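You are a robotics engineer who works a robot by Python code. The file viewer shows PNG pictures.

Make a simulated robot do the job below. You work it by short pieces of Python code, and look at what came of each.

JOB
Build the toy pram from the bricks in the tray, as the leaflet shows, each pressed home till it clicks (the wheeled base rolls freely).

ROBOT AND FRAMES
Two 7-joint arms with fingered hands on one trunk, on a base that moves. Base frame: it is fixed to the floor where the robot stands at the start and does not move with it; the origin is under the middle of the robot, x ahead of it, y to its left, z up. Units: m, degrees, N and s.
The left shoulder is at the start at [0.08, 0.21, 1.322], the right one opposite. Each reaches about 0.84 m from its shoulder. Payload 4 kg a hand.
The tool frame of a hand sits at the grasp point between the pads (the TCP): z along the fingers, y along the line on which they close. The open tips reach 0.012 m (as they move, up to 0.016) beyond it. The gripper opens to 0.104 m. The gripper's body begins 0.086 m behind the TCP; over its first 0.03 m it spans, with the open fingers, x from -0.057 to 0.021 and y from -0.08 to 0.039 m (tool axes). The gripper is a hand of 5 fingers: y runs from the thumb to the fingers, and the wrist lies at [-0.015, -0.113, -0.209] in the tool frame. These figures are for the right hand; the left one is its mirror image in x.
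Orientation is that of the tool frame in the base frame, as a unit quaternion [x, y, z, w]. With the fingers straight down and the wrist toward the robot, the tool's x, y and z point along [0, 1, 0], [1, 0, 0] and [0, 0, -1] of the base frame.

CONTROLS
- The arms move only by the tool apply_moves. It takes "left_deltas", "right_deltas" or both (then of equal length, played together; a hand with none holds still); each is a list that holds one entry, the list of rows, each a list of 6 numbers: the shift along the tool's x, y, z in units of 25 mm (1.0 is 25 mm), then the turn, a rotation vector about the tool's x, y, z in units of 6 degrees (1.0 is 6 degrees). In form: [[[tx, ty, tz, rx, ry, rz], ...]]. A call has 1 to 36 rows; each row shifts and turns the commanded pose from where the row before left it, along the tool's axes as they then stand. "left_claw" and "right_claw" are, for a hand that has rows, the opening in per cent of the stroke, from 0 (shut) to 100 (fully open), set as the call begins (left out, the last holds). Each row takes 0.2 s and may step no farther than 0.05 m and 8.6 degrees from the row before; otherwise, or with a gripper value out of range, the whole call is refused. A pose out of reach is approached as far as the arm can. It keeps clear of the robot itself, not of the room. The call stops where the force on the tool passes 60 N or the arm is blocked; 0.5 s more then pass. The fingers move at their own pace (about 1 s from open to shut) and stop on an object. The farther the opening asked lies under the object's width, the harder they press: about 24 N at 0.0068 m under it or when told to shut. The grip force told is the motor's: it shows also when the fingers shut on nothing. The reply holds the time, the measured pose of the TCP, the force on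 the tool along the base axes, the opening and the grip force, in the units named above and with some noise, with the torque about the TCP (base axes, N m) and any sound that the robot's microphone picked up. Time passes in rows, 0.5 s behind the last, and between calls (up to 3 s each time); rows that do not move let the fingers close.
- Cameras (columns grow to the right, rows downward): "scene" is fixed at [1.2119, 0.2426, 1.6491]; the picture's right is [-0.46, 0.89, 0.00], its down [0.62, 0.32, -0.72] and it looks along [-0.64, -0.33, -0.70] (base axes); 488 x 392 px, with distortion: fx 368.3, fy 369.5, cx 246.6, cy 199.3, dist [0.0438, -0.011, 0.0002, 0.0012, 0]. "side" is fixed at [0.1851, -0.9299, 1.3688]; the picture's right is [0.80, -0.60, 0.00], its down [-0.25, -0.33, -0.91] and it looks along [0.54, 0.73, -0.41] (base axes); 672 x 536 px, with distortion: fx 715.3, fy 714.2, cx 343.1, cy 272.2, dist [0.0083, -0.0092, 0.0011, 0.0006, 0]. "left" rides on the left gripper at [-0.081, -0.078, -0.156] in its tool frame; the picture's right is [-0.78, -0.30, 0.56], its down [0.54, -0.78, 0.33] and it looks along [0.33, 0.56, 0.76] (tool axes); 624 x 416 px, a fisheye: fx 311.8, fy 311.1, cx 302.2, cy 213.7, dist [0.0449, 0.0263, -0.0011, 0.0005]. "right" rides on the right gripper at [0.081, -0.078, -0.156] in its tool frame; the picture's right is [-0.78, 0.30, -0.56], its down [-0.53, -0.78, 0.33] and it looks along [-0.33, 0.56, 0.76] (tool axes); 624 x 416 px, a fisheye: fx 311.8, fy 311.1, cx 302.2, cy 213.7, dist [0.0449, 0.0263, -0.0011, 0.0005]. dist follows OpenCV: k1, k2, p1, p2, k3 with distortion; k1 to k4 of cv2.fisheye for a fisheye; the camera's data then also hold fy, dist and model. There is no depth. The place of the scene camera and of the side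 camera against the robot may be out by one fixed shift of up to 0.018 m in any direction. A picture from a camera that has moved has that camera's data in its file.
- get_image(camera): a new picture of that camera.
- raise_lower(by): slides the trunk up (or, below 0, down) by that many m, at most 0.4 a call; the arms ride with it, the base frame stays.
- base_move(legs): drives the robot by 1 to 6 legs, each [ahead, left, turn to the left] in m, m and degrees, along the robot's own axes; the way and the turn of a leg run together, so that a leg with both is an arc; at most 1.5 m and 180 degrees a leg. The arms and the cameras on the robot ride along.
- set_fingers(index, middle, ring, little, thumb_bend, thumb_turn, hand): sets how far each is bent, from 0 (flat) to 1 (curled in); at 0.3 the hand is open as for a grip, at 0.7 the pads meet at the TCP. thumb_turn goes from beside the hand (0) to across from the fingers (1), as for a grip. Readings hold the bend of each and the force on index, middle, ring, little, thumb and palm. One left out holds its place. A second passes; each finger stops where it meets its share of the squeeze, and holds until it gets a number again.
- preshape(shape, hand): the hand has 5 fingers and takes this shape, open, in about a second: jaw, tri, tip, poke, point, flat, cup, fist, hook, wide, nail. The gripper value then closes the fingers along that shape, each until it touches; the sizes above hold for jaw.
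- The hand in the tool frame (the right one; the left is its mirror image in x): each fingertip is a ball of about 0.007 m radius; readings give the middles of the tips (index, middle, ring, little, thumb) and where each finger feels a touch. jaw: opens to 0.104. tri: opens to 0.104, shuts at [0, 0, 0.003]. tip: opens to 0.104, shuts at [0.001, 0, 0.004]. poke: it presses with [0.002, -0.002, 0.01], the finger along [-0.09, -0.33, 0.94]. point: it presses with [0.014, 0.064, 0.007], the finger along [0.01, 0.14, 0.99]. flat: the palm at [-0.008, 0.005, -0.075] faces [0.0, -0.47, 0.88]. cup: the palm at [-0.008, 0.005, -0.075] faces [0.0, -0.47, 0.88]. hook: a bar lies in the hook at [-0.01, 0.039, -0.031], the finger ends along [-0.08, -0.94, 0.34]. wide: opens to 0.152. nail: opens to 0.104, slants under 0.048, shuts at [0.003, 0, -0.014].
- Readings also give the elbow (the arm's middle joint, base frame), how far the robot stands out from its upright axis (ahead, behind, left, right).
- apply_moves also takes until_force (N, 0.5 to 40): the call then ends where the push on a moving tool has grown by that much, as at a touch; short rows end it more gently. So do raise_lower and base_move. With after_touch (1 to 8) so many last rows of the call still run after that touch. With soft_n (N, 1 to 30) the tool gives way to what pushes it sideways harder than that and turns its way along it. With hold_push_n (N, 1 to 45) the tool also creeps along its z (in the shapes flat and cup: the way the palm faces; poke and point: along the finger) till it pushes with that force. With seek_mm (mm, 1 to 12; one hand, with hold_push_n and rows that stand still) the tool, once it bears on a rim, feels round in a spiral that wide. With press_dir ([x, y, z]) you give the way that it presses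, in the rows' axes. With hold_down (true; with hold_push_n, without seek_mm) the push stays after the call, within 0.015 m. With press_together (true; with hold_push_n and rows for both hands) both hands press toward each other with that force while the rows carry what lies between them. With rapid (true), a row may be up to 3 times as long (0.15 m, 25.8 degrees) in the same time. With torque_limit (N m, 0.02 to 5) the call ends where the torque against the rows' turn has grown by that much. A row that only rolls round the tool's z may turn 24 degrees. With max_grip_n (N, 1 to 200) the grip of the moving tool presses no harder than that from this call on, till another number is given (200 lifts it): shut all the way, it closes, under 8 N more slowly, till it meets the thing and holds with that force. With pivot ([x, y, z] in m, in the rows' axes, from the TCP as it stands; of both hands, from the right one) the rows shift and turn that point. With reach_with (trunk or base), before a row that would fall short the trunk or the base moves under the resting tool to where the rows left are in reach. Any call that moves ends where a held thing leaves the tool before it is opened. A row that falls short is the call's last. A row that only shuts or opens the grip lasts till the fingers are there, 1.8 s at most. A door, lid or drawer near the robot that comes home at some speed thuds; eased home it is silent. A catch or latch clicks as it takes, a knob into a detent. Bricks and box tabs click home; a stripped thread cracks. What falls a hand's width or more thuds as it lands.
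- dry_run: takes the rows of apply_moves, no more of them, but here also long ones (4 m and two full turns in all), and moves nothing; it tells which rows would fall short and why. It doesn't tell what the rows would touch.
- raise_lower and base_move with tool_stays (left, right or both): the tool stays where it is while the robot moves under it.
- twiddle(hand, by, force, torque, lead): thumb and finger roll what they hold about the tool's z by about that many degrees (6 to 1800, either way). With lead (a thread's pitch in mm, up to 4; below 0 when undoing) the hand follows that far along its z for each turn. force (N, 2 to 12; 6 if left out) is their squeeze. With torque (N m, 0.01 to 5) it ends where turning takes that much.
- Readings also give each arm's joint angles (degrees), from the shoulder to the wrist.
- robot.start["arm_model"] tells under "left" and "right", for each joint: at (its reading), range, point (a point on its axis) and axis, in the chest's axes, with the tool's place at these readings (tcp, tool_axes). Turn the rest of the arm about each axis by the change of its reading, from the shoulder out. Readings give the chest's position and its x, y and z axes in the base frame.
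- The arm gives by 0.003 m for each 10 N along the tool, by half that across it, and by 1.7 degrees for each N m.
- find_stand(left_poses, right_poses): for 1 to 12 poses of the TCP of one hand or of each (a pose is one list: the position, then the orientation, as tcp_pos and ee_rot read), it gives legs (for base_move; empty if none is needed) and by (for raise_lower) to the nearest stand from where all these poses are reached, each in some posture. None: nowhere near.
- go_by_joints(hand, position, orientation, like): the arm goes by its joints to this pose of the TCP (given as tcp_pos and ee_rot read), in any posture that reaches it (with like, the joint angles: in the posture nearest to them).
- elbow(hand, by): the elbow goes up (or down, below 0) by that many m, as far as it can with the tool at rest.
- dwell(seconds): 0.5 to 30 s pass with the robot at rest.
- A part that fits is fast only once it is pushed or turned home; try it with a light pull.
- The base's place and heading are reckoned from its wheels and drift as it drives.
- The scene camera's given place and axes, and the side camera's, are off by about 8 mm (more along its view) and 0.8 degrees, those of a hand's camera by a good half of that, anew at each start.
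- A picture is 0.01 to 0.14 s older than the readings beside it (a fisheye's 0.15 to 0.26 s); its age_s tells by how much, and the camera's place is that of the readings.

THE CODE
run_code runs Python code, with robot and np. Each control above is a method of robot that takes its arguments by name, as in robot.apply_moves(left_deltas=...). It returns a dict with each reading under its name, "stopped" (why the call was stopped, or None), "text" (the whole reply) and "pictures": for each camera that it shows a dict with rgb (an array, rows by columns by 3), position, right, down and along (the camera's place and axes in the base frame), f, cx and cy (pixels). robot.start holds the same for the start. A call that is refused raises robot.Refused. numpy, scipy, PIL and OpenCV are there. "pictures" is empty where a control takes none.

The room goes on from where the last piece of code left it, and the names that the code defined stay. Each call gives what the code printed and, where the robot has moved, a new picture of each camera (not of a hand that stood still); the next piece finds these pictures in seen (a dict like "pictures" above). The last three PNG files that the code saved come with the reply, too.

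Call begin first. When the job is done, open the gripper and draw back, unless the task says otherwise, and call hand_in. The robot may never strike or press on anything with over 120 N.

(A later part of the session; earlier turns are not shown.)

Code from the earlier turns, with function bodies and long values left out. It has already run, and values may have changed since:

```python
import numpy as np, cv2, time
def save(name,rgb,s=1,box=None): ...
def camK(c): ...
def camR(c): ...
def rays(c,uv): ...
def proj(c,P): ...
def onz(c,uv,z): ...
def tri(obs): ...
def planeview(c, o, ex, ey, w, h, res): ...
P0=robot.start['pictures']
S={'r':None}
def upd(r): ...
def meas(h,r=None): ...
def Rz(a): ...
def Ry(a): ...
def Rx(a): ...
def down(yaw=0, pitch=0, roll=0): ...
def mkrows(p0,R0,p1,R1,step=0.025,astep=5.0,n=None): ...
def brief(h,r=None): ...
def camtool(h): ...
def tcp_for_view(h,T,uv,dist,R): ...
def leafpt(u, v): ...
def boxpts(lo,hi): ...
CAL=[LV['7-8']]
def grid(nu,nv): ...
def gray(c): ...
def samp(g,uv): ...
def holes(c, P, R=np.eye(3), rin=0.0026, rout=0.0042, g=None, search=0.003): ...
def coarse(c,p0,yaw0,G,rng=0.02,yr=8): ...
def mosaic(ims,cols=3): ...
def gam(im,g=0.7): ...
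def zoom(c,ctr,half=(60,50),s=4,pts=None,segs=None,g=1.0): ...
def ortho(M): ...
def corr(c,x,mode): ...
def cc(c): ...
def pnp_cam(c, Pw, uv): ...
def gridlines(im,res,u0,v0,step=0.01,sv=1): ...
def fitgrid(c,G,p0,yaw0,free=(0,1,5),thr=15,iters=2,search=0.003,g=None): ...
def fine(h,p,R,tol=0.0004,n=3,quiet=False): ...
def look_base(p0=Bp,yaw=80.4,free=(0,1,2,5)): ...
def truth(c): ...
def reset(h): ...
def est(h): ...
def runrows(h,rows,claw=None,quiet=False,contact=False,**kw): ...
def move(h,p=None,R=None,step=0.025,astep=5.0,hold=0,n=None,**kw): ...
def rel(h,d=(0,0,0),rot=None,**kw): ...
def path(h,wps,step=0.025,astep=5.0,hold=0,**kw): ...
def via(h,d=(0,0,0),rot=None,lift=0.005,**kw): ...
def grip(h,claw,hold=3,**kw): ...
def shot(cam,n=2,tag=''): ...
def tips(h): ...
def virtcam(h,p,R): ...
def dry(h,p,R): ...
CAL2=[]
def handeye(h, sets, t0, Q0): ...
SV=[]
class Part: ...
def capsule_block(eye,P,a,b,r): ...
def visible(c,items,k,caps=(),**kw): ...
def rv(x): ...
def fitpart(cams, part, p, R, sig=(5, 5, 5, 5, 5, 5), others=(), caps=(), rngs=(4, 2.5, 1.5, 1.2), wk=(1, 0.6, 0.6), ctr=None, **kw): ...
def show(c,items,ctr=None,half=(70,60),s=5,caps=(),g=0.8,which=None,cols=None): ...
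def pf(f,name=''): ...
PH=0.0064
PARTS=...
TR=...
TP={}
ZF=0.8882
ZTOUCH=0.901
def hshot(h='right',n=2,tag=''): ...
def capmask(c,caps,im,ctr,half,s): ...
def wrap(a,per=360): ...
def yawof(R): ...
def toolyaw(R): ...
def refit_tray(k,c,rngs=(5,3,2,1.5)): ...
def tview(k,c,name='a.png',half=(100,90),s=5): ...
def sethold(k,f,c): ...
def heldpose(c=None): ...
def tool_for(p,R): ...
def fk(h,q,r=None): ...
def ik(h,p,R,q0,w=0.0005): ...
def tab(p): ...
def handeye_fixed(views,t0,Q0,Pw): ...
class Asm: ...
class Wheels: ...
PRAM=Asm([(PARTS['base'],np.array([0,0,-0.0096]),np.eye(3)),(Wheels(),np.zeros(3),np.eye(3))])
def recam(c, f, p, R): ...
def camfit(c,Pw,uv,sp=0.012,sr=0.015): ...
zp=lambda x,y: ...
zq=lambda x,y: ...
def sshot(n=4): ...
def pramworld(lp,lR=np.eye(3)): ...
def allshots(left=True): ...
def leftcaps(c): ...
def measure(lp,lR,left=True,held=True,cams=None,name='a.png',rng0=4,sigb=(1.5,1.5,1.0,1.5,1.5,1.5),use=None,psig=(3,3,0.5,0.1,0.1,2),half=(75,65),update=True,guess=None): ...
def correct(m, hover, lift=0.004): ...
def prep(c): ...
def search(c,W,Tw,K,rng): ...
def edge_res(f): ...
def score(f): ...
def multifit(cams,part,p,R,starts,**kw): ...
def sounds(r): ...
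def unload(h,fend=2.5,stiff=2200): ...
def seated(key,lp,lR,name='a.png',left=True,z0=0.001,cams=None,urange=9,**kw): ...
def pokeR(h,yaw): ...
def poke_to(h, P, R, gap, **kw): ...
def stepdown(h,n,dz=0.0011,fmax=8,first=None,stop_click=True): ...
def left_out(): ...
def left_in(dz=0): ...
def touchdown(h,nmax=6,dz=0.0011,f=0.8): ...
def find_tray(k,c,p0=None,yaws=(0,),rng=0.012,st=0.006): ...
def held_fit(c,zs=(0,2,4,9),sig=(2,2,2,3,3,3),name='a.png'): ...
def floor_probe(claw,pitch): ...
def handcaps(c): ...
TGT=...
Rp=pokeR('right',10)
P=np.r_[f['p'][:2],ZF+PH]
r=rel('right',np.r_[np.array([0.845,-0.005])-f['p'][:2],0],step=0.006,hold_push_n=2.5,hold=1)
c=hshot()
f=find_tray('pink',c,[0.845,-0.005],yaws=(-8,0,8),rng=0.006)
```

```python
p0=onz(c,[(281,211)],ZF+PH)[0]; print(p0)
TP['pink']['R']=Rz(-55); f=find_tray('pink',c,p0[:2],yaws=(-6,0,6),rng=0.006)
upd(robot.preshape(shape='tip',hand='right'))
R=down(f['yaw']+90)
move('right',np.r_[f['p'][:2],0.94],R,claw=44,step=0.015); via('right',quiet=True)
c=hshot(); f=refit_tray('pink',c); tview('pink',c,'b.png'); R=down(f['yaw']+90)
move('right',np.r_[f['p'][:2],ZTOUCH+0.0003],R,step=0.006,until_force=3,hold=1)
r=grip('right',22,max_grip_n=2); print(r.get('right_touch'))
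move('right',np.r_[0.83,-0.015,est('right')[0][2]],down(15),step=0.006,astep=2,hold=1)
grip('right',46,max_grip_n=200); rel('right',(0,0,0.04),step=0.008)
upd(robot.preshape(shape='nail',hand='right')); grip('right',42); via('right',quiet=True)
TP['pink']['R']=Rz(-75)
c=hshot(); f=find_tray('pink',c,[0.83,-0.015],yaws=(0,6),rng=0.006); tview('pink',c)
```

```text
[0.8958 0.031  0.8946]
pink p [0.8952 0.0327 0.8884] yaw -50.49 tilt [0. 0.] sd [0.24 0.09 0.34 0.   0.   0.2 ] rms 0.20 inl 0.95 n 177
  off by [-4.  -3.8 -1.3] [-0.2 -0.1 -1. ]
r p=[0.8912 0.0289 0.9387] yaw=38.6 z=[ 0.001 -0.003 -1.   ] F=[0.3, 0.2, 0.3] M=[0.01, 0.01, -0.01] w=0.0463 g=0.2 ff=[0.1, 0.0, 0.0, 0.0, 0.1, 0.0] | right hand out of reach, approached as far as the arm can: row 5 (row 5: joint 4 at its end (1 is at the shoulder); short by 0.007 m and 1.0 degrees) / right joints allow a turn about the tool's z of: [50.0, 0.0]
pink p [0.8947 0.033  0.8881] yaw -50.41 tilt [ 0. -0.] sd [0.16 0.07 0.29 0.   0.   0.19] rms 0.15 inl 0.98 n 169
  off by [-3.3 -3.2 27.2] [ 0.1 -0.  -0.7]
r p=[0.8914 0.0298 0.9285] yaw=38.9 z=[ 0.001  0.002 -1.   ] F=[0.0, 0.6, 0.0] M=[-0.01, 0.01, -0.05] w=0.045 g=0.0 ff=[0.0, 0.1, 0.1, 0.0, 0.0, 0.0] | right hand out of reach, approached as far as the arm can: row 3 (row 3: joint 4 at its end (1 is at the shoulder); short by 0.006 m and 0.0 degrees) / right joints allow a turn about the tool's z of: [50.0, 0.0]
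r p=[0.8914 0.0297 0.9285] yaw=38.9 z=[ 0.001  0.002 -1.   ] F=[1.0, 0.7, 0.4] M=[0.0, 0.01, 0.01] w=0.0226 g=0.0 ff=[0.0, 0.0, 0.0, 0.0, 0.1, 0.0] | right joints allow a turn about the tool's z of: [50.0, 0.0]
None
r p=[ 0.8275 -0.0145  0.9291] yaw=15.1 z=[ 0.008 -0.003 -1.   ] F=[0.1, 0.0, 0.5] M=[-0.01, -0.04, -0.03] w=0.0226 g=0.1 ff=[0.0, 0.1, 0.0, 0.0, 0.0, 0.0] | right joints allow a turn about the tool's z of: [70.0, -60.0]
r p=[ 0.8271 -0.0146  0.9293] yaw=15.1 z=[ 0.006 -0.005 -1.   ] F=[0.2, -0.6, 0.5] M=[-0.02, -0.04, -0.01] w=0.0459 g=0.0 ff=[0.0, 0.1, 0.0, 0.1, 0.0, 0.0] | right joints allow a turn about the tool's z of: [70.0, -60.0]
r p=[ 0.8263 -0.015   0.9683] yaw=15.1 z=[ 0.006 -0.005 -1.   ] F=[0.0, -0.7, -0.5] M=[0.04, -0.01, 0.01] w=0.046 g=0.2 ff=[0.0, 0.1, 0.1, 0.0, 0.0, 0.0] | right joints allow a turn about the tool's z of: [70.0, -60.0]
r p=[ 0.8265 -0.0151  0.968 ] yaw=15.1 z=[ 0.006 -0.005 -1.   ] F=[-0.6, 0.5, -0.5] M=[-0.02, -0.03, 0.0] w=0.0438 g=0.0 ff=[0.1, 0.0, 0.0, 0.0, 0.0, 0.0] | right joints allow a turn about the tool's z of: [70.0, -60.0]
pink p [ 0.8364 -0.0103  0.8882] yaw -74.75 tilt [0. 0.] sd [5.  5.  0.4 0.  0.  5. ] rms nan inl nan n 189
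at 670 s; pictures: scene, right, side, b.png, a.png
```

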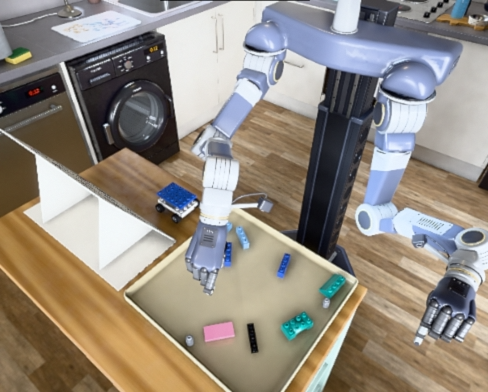

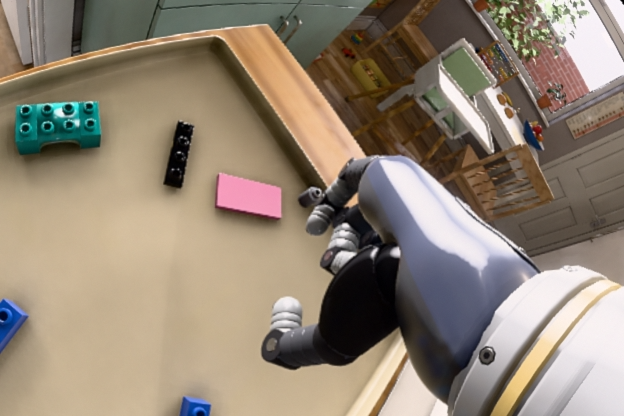

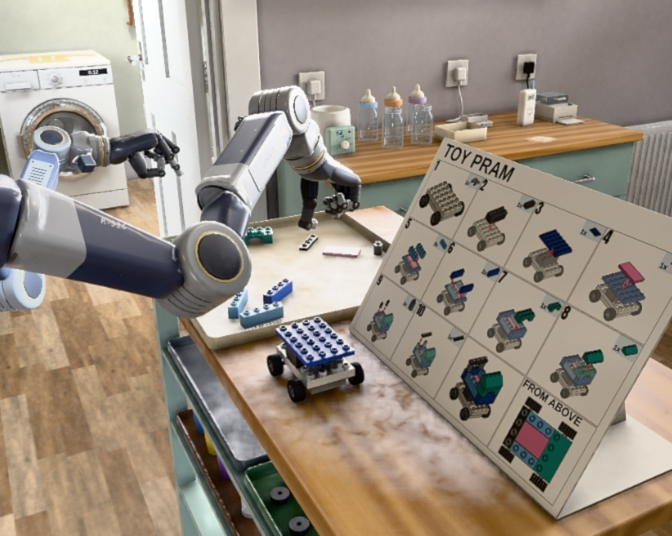

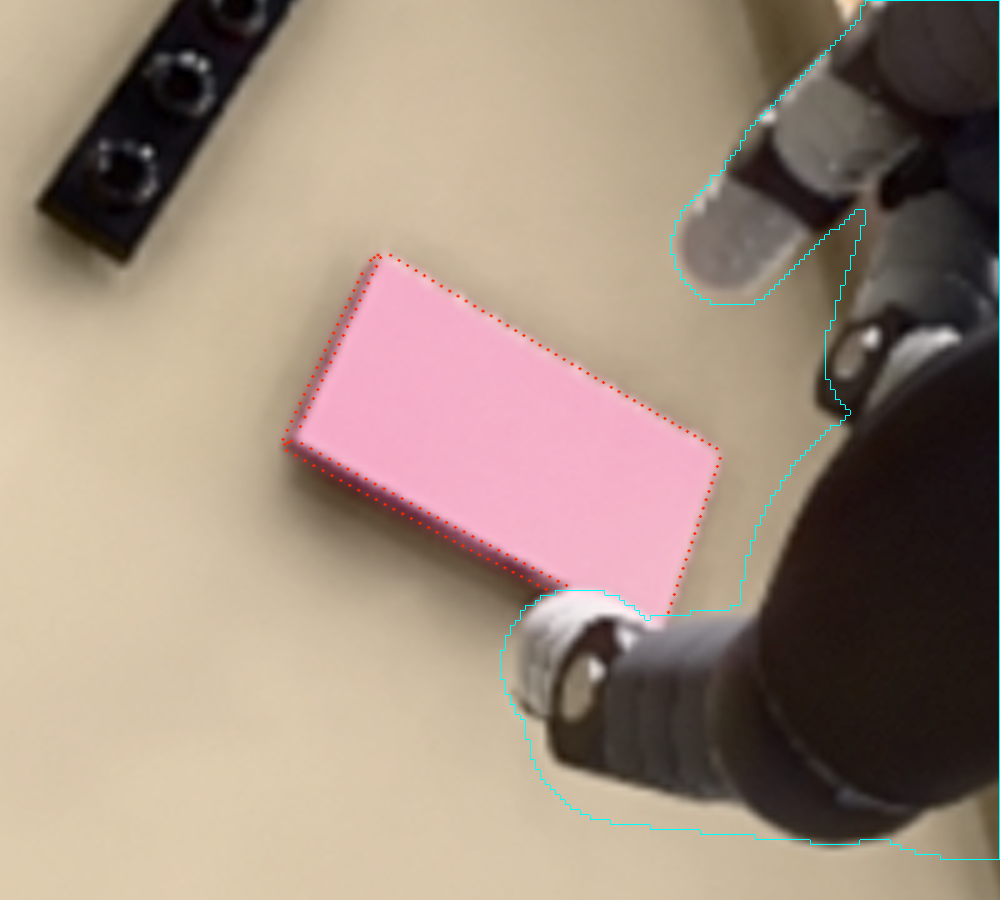

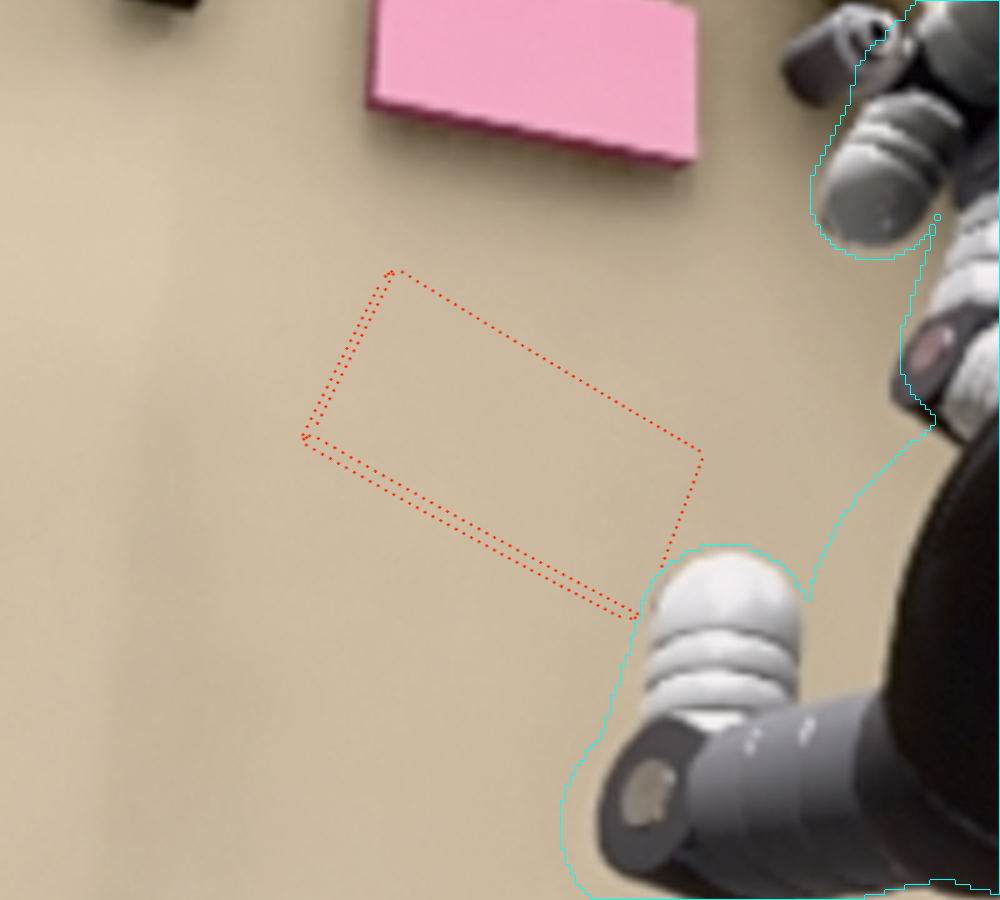

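```python
_runrows=runrows
def runrows(h,rows,**kw):
    r=_runrows(h,rows,**kw)
    if 'out of reach' in r['text']: raise RuntimeError('out of reach: '+' '.join(sounds(r)))
    return r
rel('right',(0,0,0.02),quiet=True)
r=upd(robot.raise_lower(by=0.07)); reset('right'); reset('left')
Lc=P0['left']; print('counter top edge',onz(Lc,[(226,150),(226,8),(160,200)],0.90)); print('counter foot',onz(Lc,[(284,268),(325,200)],0.0))
c=SV[3]; print('counter (right cam)',onz(c,[(345,55),(495,118),(325,0)],0.90), onz(c,[(216,135)],0))
print('table front edge a:',tab(onz(c,[(87,140),(95,250),(125,410)],0.885)))
print('shelf fronts a:',tab(onz(CAL[8],[(140,305)],0.05)))
print(r['left_tcp_pos'],r['stands out'],r['robot x, y, heading'])
```

```text
counter top edge [[1.1035 0.4292 0.9   ]
 [2.0311 0.275  0.9   ]
 [1.151  0.7329 0.9   ]]
counter foot [[1.2076 0.9041 0.    ]
 [1.4314 0.5271 0.    ]]
counter (right cam) [[1.0893 0.4152 0.9   ]
 [2.0159 0.2664 0.9   ]
 [1.1419 0.5921 0.9   ]] [[1.2922 0.7449 0.    ]]
table front edge a: [[0.566 0.386 0.885]
 [0.566 0.275 0.885]
 [0.562 0.135 0.885]]
shelf fronts a: [[ 0.566 -0.497  0.05 ]]
[0.7604, 0.4025, 1.048] [0.701, 0.27, 0.542, 0.281] [0.1857, 0.0183, -9.8]
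at 672 s; pictures: scene, right, left, side
```

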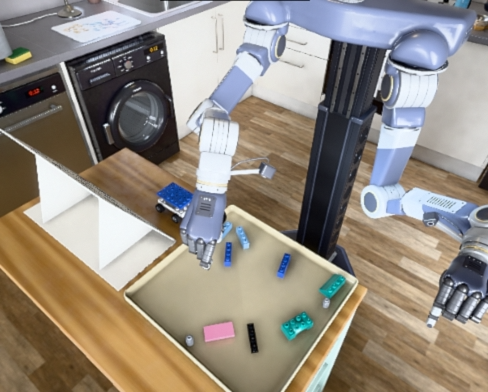

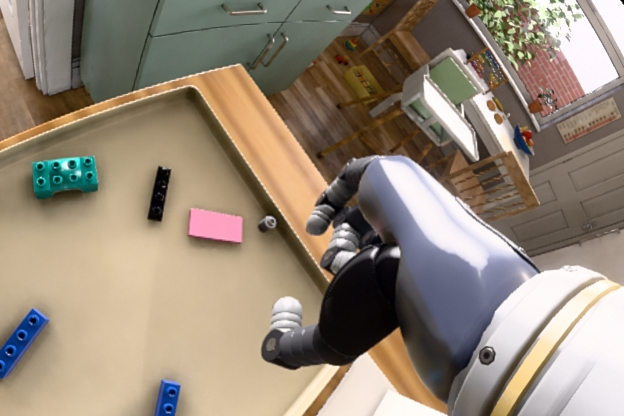

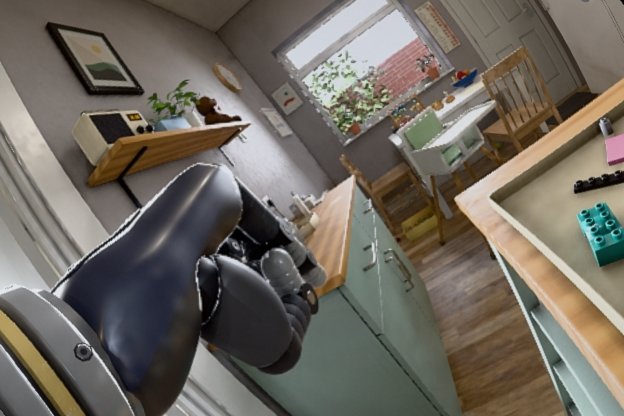

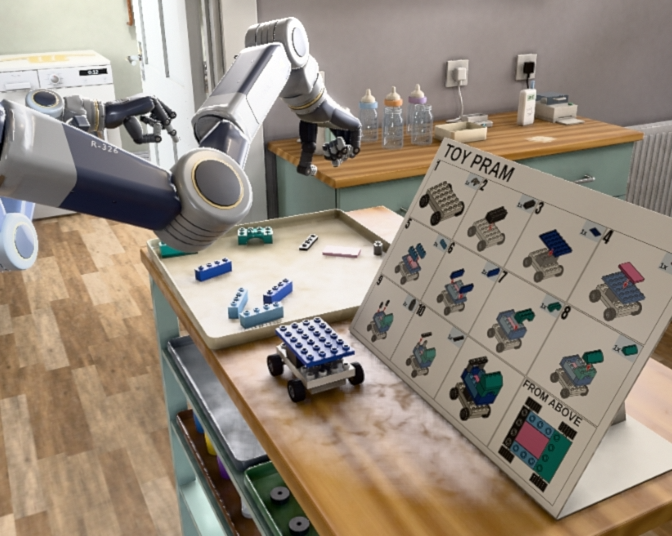

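```python
c=CAL2[4]; bowl=onz(c,[(146,25)],0.03)[0]; print('bowl',bowl)
if bowl[1]>0.75:
    r=upd(robot.base_move(legs=[[0.055,0.15,0]])); reset('right'); reset('left'); brief('right'); print(r['robot x, y, heading'],r['right_elbow'],r['left_elbow'])
    upd(robot.preshape(shape='tip',hand='right'))
    TP['pink']['p']=np.array([0.8947,0.033,ZF]); TP['pink']['R']=Rz(-50.4)
    R=down(39.6); move('right',np.r_[TP['pink']['p'][:2],0.94],R,claw=44,step=0.02); via('right',quiet=True)
    c=hshot(); f=find_tray('pink',c,rng=0.006); tview('pink',c); print(S['r']['right_elbow'],S['r']['right_joint angles'])
```

```text
bowl [0.0864 0.9736 0.03  ]
r p=[0.9079 0.1204 1.0583] yaw=15.0 z=[ 0.002 -0.004 -1.   ] F=[1.0, -0.5, -0.4] M=[-0.01, -0.01, -0.01] w=0.0438 g=0.2 ff=[0.1, 0.1, 0.0, 0.0, 0.1, 0.1]
[0.2649, 0.1532, -9.5] [0.5849, -0.089, 1.1342] [0.4601, 0.3893, 0.967]
r p=[0.8938 0.034  0.9378] yaw=39.3 z=[-0.004  0.002 -1.   ] F=[0.1, 0.0, -0.1] M=[-0.02, 0.02, 0.02] w=0.0466 g=0.0 ff=[0.1, 0.1, 0.1, 0.0, 0.1, 0.0] | right joints allow a turn about the tool's z of: [120.0, -40.0]
pink p [0.8946 0.0335 0.8881] yaw -50.51 tilt [ 0. -0.] sd [0.16 0.07 0.3  0.   0.   0.2 ] rms 0.16 inl 0.99 n 155
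[0.536, -0.1398, 1.0718] [5.5, 56.3, -38.9, 54.4, 47.2, -67.8, -24.8]
at 679 s; pictures: scene, right, left, side, a.png
```

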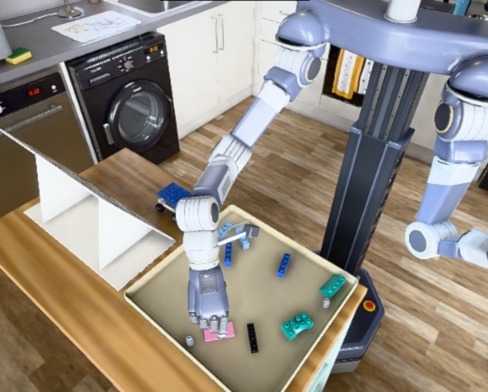

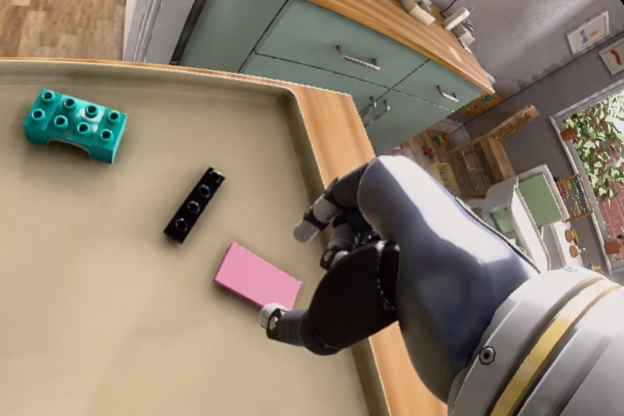

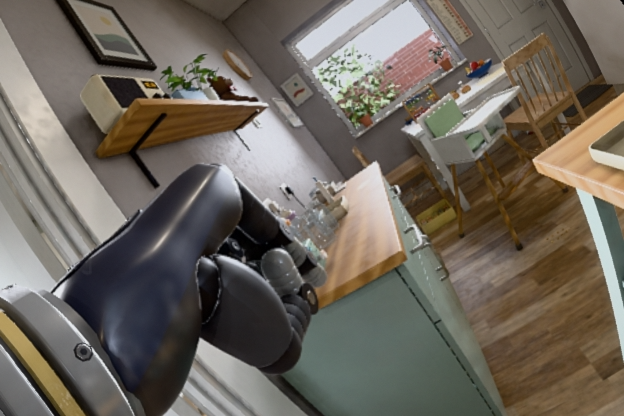

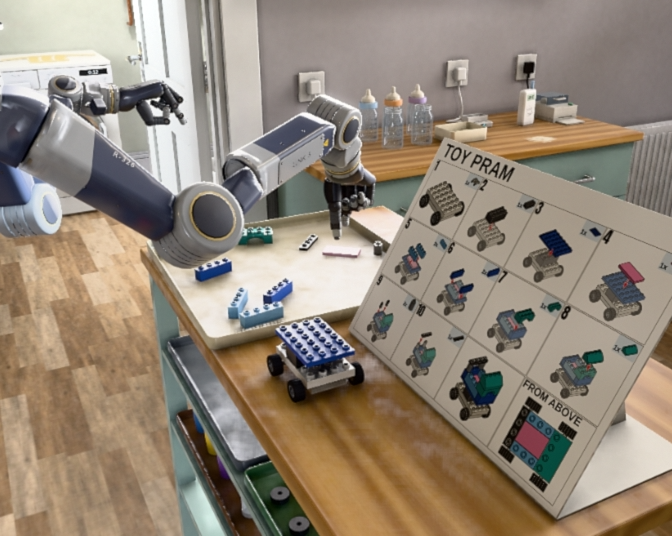

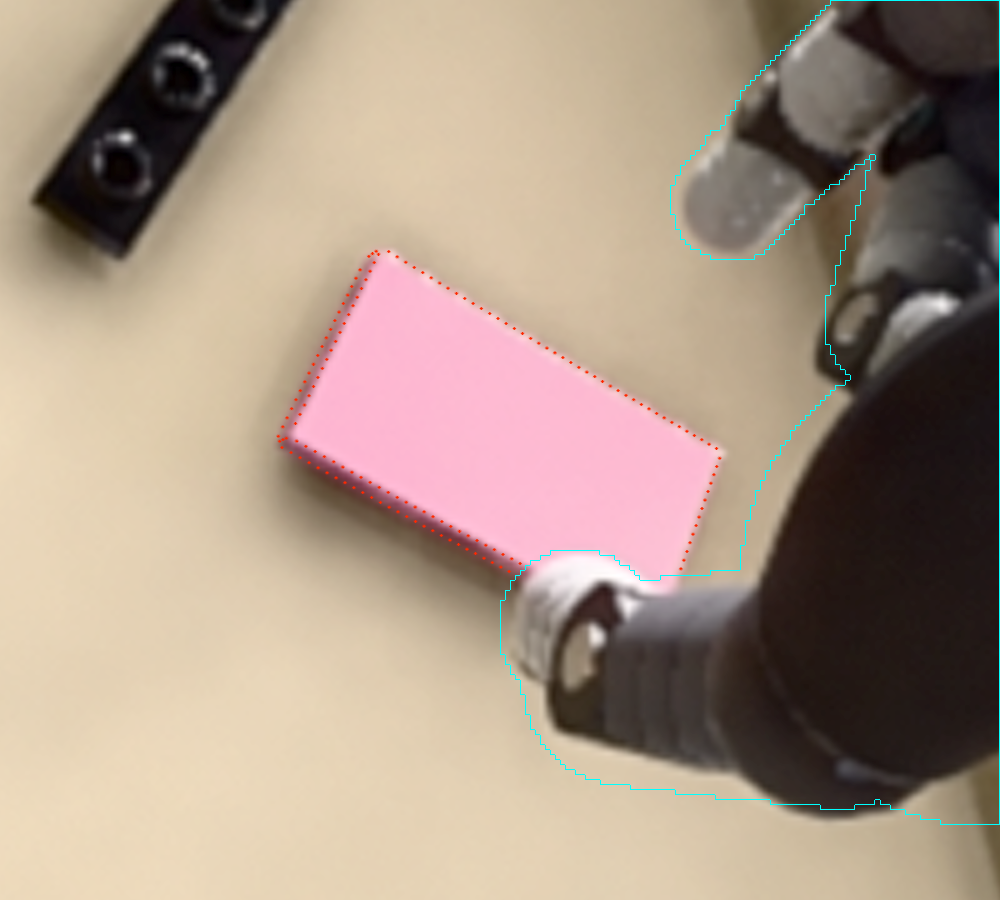

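```python
f=TP['roundB']; R=down(68,0,-15)
def tcp_for_tips(P,R,tz=0.0035): return np.array(P)-R@np.array([0,0,tz])
P=np.r_[f['p'][:2],ZF+0.0125]
print(dry('right',tcp_for_tips(P,R),R))
move('right',tcp_for_tips(P,R)+[0,0,0.035],R,claw=30,step=0.015); via('right',quiet=True)
c=hshot(); f=refit_tray('roundB',c); tview('roundB',c); print(S['r']['right_elbow'],S['r']['right_joint angles'])
```

```text
every row is in reach
r p=[ 0.941  -0.0087  0.9405] yaw=68.2 z=[ 0.238 -0.094 -0.967] F=[0.2, -1.0, 0.2] M=[0.0, -0.02, -0.01] w=0.0312 g=0.0 ff=[0.0, 0.1, 0.0, 0.1, 0.1, 0.0] | right joints allow a turn about the tool's z of: [150.0, -20.0]
roundB p [ 0.9432 -0.0093  0.8881] yaw 0.00 tilt [-0.  0.] sd [0.32 0.1  0.38 0.   0.   0.  ] rms 0.39 inl 0.69 n 92
[0.567, -0.1381, 1.1122] [3.9, 65.0, -35.9, 34.4, 60.8, -65.7, -72.7]
at 683 s; pictures: scene, right, side, a.png
```

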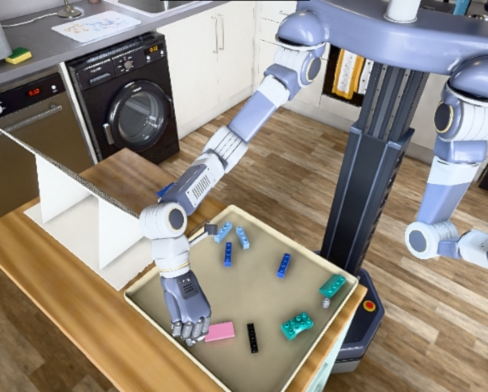

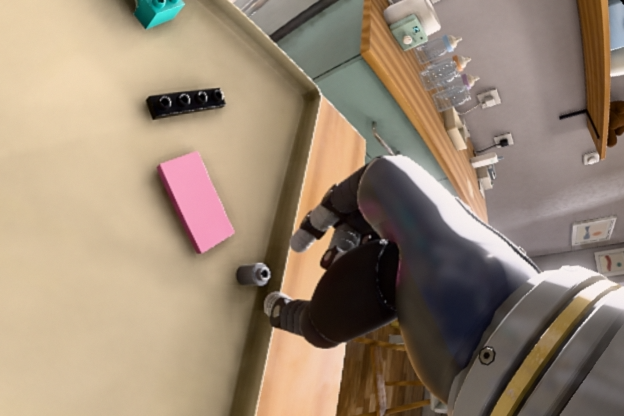

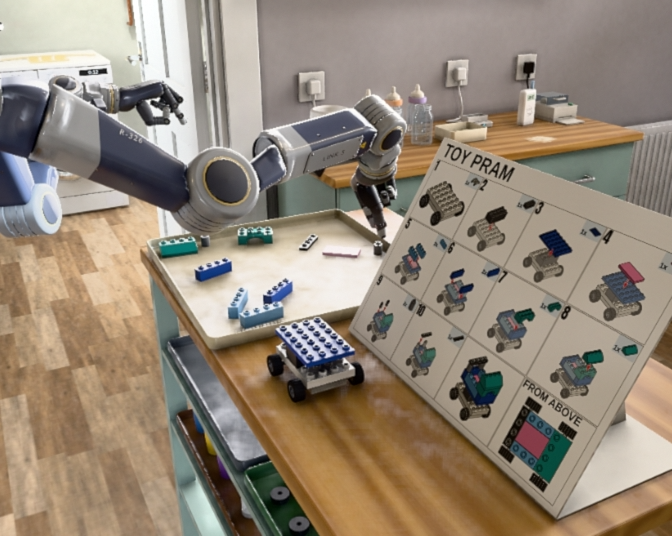

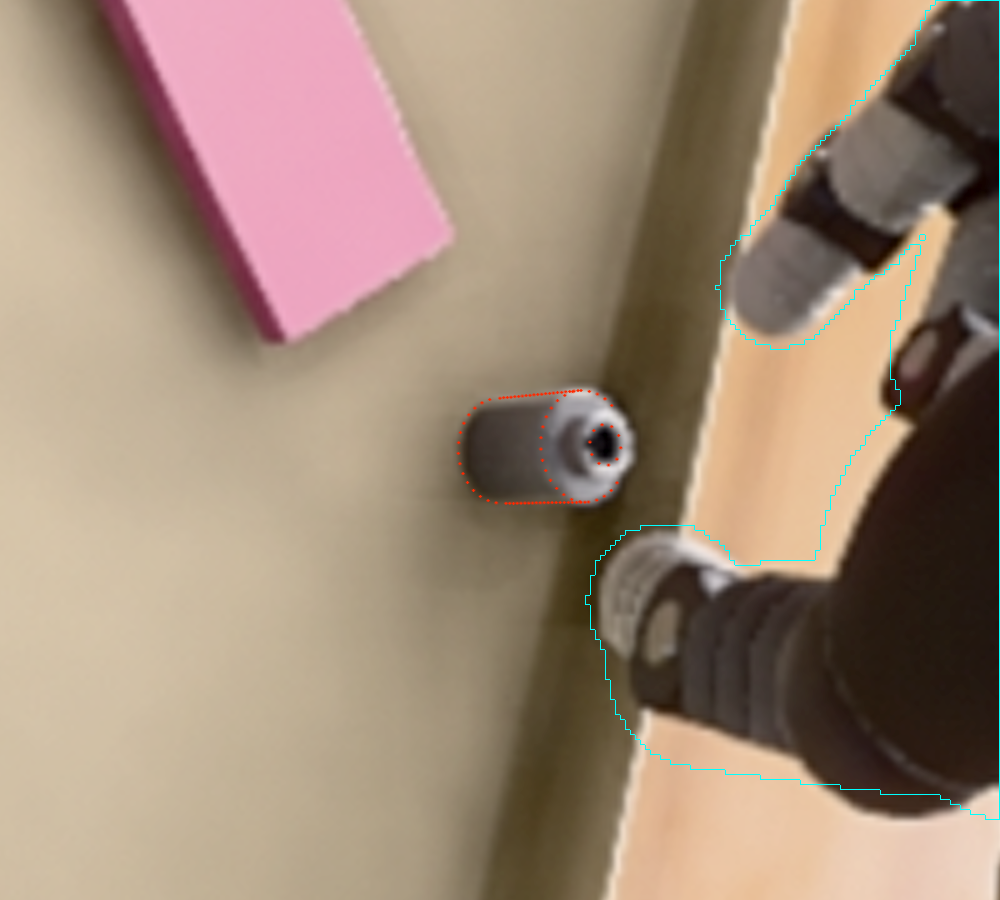

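```python
import inspect
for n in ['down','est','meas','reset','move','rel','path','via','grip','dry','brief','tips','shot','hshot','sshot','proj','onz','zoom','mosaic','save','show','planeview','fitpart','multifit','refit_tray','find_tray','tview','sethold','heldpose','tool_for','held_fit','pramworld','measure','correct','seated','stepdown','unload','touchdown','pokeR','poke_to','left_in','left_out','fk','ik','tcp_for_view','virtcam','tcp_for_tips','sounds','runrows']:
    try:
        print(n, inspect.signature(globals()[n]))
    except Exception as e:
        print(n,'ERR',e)
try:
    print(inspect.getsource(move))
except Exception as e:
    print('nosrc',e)
print(est('right'))
for k in TP: print(k, TP[k], TR[k])
c=shot('right'); save(c['rgb'],'a.png')
```

```text
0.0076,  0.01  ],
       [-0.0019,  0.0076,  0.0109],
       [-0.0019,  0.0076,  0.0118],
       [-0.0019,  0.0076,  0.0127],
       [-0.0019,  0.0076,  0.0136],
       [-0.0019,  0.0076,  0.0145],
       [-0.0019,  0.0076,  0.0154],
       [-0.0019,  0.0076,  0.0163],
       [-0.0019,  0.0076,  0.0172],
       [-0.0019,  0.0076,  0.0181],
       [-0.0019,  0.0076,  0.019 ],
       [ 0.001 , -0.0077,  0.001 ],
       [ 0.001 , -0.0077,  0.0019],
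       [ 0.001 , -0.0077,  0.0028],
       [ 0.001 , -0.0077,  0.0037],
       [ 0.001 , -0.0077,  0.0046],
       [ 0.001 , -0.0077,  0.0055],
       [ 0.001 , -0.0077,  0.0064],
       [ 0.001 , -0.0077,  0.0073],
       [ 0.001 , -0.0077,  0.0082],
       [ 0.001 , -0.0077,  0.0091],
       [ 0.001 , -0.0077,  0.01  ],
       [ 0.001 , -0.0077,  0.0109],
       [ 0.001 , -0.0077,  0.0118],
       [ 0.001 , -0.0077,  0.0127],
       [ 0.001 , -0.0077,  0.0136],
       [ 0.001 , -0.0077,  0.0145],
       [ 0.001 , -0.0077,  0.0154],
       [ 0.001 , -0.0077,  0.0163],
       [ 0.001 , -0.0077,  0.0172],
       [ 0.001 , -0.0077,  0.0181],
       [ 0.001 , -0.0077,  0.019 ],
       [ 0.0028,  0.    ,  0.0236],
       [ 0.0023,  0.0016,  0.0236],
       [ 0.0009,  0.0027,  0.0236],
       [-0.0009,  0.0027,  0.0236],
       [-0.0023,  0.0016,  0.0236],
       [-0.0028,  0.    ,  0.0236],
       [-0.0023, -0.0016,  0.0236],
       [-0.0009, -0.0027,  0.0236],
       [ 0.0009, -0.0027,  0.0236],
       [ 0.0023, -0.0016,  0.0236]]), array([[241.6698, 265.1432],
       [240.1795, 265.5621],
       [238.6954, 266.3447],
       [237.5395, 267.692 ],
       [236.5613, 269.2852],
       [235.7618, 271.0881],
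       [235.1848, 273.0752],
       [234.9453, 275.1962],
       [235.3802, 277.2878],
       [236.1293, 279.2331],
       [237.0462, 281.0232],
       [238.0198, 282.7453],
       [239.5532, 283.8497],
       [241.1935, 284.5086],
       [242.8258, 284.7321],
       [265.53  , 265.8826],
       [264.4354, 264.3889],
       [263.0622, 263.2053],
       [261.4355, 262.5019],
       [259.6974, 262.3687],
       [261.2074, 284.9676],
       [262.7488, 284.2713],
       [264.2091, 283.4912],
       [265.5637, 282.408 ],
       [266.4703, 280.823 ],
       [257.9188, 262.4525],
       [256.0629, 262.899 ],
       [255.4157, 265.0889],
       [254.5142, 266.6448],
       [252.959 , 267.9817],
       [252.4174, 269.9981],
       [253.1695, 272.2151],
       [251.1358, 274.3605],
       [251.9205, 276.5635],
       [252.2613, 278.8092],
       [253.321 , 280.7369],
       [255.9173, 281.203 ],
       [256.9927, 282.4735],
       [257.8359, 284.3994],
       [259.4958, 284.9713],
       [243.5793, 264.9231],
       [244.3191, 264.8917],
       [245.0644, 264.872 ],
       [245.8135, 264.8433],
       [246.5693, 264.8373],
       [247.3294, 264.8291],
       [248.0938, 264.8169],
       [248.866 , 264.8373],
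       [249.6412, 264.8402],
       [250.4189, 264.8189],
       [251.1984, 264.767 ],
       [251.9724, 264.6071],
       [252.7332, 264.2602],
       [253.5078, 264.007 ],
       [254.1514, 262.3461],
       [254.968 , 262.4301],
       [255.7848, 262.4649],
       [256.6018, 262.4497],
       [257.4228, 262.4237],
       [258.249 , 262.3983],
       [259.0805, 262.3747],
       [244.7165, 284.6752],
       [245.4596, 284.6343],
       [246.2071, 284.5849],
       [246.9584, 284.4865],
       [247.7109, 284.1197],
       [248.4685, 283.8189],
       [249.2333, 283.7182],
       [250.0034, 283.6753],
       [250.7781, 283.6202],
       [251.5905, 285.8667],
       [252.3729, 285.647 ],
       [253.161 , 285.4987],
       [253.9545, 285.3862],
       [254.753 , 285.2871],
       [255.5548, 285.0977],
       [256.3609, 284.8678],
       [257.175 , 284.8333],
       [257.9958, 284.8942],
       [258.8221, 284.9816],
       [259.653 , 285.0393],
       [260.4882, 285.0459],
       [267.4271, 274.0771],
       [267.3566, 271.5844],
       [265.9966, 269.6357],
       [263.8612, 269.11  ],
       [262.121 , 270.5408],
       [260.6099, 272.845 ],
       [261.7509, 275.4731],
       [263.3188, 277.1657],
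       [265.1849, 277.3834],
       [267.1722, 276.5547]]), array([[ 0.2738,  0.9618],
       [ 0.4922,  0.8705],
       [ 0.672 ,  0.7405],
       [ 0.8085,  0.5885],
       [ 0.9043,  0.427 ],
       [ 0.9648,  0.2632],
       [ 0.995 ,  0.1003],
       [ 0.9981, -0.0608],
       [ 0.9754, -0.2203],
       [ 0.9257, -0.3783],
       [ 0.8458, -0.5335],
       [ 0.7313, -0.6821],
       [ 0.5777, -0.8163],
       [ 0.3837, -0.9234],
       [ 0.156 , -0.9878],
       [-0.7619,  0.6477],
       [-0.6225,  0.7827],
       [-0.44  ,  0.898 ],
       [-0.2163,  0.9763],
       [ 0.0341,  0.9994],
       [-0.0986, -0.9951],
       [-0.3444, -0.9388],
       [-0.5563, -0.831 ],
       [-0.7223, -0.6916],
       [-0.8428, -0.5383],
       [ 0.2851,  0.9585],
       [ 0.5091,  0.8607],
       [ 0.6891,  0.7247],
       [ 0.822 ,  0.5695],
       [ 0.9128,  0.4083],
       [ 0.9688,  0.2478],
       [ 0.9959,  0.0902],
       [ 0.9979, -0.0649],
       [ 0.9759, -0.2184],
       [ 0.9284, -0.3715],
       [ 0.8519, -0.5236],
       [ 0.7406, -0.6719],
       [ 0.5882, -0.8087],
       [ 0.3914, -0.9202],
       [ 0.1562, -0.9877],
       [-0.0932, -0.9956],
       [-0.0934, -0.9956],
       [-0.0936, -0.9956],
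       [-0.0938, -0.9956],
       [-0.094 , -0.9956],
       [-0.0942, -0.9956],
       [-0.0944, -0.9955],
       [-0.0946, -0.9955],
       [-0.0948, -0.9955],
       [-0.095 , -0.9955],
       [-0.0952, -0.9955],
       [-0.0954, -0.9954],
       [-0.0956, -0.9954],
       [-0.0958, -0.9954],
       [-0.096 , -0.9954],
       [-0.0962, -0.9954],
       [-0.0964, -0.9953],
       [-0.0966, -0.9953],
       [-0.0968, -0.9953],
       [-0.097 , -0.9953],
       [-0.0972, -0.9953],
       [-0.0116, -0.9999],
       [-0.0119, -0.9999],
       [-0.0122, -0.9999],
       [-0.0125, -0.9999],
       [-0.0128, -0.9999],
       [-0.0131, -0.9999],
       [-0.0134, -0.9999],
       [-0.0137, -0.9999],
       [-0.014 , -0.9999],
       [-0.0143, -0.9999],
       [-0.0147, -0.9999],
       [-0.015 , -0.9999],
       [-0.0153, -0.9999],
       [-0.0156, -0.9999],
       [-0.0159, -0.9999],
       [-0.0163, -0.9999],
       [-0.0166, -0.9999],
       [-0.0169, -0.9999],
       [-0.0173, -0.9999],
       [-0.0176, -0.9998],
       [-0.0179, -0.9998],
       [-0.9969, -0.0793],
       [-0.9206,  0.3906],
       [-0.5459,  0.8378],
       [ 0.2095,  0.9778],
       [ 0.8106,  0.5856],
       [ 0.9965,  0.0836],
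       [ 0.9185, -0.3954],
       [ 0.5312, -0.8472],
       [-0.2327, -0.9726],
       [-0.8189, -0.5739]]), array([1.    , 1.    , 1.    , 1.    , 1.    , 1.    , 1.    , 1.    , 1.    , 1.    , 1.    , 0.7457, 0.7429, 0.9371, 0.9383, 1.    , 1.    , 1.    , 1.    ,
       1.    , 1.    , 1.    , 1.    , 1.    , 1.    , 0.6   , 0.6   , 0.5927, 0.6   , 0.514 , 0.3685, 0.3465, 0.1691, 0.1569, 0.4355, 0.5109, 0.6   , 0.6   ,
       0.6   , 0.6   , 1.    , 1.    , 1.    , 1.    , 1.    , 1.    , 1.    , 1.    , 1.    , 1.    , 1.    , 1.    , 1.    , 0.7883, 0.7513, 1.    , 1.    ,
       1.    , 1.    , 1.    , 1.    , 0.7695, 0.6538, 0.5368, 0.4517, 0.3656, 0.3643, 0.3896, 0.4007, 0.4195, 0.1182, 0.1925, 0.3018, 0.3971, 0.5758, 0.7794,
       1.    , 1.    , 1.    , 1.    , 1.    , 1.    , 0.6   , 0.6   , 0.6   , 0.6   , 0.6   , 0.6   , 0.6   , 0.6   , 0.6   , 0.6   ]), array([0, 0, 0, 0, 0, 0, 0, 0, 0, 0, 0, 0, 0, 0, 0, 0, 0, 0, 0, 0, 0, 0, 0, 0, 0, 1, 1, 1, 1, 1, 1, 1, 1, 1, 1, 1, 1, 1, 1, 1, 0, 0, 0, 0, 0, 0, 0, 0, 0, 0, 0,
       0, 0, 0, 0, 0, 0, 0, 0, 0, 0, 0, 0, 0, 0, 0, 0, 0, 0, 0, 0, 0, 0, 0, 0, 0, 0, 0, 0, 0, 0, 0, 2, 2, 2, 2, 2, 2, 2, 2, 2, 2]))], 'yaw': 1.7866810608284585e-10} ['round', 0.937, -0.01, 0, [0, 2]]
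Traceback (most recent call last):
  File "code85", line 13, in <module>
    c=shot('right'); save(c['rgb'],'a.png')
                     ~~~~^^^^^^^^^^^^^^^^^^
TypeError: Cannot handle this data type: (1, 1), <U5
at 683 s; pictures: scene, side
```

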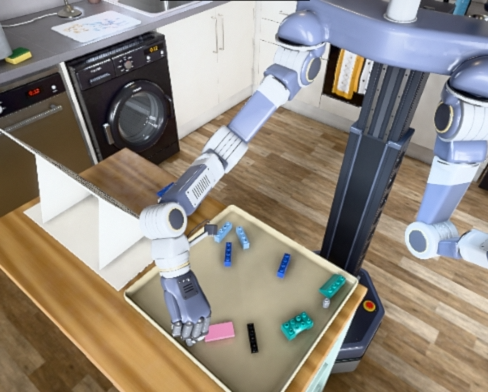

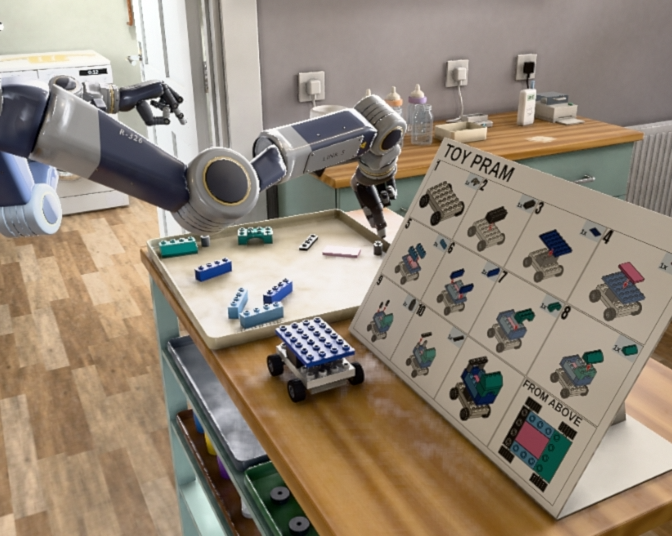

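```python
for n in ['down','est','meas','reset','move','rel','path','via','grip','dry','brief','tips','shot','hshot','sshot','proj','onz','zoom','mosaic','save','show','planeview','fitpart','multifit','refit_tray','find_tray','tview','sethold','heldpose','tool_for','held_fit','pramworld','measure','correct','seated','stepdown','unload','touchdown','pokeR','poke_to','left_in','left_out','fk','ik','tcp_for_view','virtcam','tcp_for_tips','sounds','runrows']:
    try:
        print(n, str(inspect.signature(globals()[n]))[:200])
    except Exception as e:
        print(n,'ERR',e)
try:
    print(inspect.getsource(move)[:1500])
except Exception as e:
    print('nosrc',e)
print(est('right'))
for k in TP: print(k, TP[k]['p'], np.degrees(np.arctan2(TP[k]['R'][1,0],TP[k]['R'][0,0])).round(1), list(TP[k].keys()), TR[k])
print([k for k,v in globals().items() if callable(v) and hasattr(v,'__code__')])
```

```text
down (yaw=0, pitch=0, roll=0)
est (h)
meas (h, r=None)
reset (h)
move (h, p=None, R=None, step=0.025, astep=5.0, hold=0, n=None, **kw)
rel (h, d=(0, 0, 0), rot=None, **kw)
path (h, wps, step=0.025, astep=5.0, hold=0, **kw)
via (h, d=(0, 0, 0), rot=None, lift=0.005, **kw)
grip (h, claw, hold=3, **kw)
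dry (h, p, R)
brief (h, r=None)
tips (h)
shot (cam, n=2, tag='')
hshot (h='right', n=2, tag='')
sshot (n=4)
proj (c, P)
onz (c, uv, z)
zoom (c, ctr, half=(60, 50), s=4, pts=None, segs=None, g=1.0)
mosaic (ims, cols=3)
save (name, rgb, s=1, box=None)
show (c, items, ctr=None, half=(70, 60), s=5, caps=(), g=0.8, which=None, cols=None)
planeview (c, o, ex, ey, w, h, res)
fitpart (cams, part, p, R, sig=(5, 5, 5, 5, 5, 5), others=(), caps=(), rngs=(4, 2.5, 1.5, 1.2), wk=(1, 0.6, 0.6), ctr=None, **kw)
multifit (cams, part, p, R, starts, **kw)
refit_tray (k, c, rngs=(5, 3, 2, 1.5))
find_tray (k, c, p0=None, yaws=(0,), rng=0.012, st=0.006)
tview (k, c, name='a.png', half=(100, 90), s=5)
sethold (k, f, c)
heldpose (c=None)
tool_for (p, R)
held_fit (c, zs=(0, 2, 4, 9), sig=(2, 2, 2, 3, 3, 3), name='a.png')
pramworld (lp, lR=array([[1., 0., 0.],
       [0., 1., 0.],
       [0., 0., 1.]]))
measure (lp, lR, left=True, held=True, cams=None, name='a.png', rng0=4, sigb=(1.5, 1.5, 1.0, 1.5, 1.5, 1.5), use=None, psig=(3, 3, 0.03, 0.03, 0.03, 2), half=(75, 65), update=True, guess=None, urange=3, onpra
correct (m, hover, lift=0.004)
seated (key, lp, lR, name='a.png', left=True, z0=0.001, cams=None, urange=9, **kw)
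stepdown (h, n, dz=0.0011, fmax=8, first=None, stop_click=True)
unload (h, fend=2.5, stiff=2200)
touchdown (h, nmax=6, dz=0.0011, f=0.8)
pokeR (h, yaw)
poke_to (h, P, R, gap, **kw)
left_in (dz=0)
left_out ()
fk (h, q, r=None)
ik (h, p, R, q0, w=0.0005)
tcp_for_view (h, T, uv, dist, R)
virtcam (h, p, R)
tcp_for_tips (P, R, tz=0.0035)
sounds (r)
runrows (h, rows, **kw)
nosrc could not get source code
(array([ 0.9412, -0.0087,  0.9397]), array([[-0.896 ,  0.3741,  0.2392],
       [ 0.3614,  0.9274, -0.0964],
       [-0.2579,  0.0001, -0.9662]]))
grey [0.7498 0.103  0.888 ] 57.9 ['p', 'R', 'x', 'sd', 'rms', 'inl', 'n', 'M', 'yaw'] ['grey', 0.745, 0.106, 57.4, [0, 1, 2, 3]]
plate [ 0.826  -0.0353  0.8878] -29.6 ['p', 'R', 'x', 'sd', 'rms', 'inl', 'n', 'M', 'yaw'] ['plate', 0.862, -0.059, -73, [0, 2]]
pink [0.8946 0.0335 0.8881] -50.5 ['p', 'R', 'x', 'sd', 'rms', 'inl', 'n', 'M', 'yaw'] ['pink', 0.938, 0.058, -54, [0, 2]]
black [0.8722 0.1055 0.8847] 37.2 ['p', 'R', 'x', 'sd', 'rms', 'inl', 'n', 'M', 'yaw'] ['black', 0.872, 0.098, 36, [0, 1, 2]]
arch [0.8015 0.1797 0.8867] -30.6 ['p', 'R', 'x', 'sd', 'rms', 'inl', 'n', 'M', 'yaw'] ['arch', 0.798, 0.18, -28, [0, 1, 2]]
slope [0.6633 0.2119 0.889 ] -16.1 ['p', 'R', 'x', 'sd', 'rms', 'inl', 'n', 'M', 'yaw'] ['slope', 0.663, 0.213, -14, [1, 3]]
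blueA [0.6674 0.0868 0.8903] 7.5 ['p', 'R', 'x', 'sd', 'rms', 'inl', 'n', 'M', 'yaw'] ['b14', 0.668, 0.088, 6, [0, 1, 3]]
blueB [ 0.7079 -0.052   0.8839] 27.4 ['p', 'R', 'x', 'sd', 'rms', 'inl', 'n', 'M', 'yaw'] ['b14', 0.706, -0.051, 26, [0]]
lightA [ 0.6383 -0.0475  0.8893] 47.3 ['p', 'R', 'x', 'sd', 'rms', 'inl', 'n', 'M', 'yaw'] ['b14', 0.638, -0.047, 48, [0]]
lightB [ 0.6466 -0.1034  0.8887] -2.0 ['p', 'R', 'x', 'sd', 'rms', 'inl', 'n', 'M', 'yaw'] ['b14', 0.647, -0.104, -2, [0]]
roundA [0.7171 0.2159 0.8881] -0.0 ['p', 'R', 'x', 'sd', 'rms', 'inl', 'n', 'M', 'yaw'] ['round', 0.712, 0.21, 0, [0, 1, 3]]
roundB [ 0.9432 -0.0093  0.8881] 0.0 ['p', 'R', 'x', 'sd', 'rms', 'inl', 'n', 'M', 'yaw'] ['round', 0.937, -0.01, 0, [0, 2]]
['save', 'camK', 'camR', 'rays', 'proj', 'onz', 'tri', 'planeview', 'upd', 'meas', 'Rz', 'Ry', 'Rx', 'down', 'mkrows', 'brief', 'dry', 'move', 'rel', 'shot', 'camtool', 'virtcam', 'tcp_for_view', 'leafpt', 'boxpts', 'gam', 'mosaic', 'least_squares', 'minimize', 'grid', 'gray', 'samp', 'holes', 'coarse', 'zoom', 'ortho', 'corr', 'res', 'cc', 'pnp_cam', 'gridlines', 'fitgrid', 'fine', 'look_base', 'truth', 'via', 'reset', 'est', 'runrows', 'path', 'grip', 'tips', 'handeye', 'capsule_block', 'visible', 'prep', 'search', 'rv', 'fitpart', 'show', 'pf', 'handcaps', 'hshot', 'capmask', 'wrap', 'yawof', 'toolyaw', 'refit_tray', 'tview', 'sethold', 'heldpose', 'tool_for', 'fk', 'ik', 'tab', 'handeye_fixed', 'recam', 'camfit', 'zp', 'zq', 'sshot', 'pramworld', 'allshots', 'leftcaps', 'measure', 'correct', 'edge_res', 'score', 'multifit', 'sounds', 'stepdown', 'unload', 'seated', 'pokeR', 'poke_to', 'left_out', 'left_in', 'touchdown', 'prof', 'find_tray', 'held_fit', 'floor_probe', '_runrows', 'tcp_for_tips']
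at 683 s; pictures: none, as the robot has not moved
```

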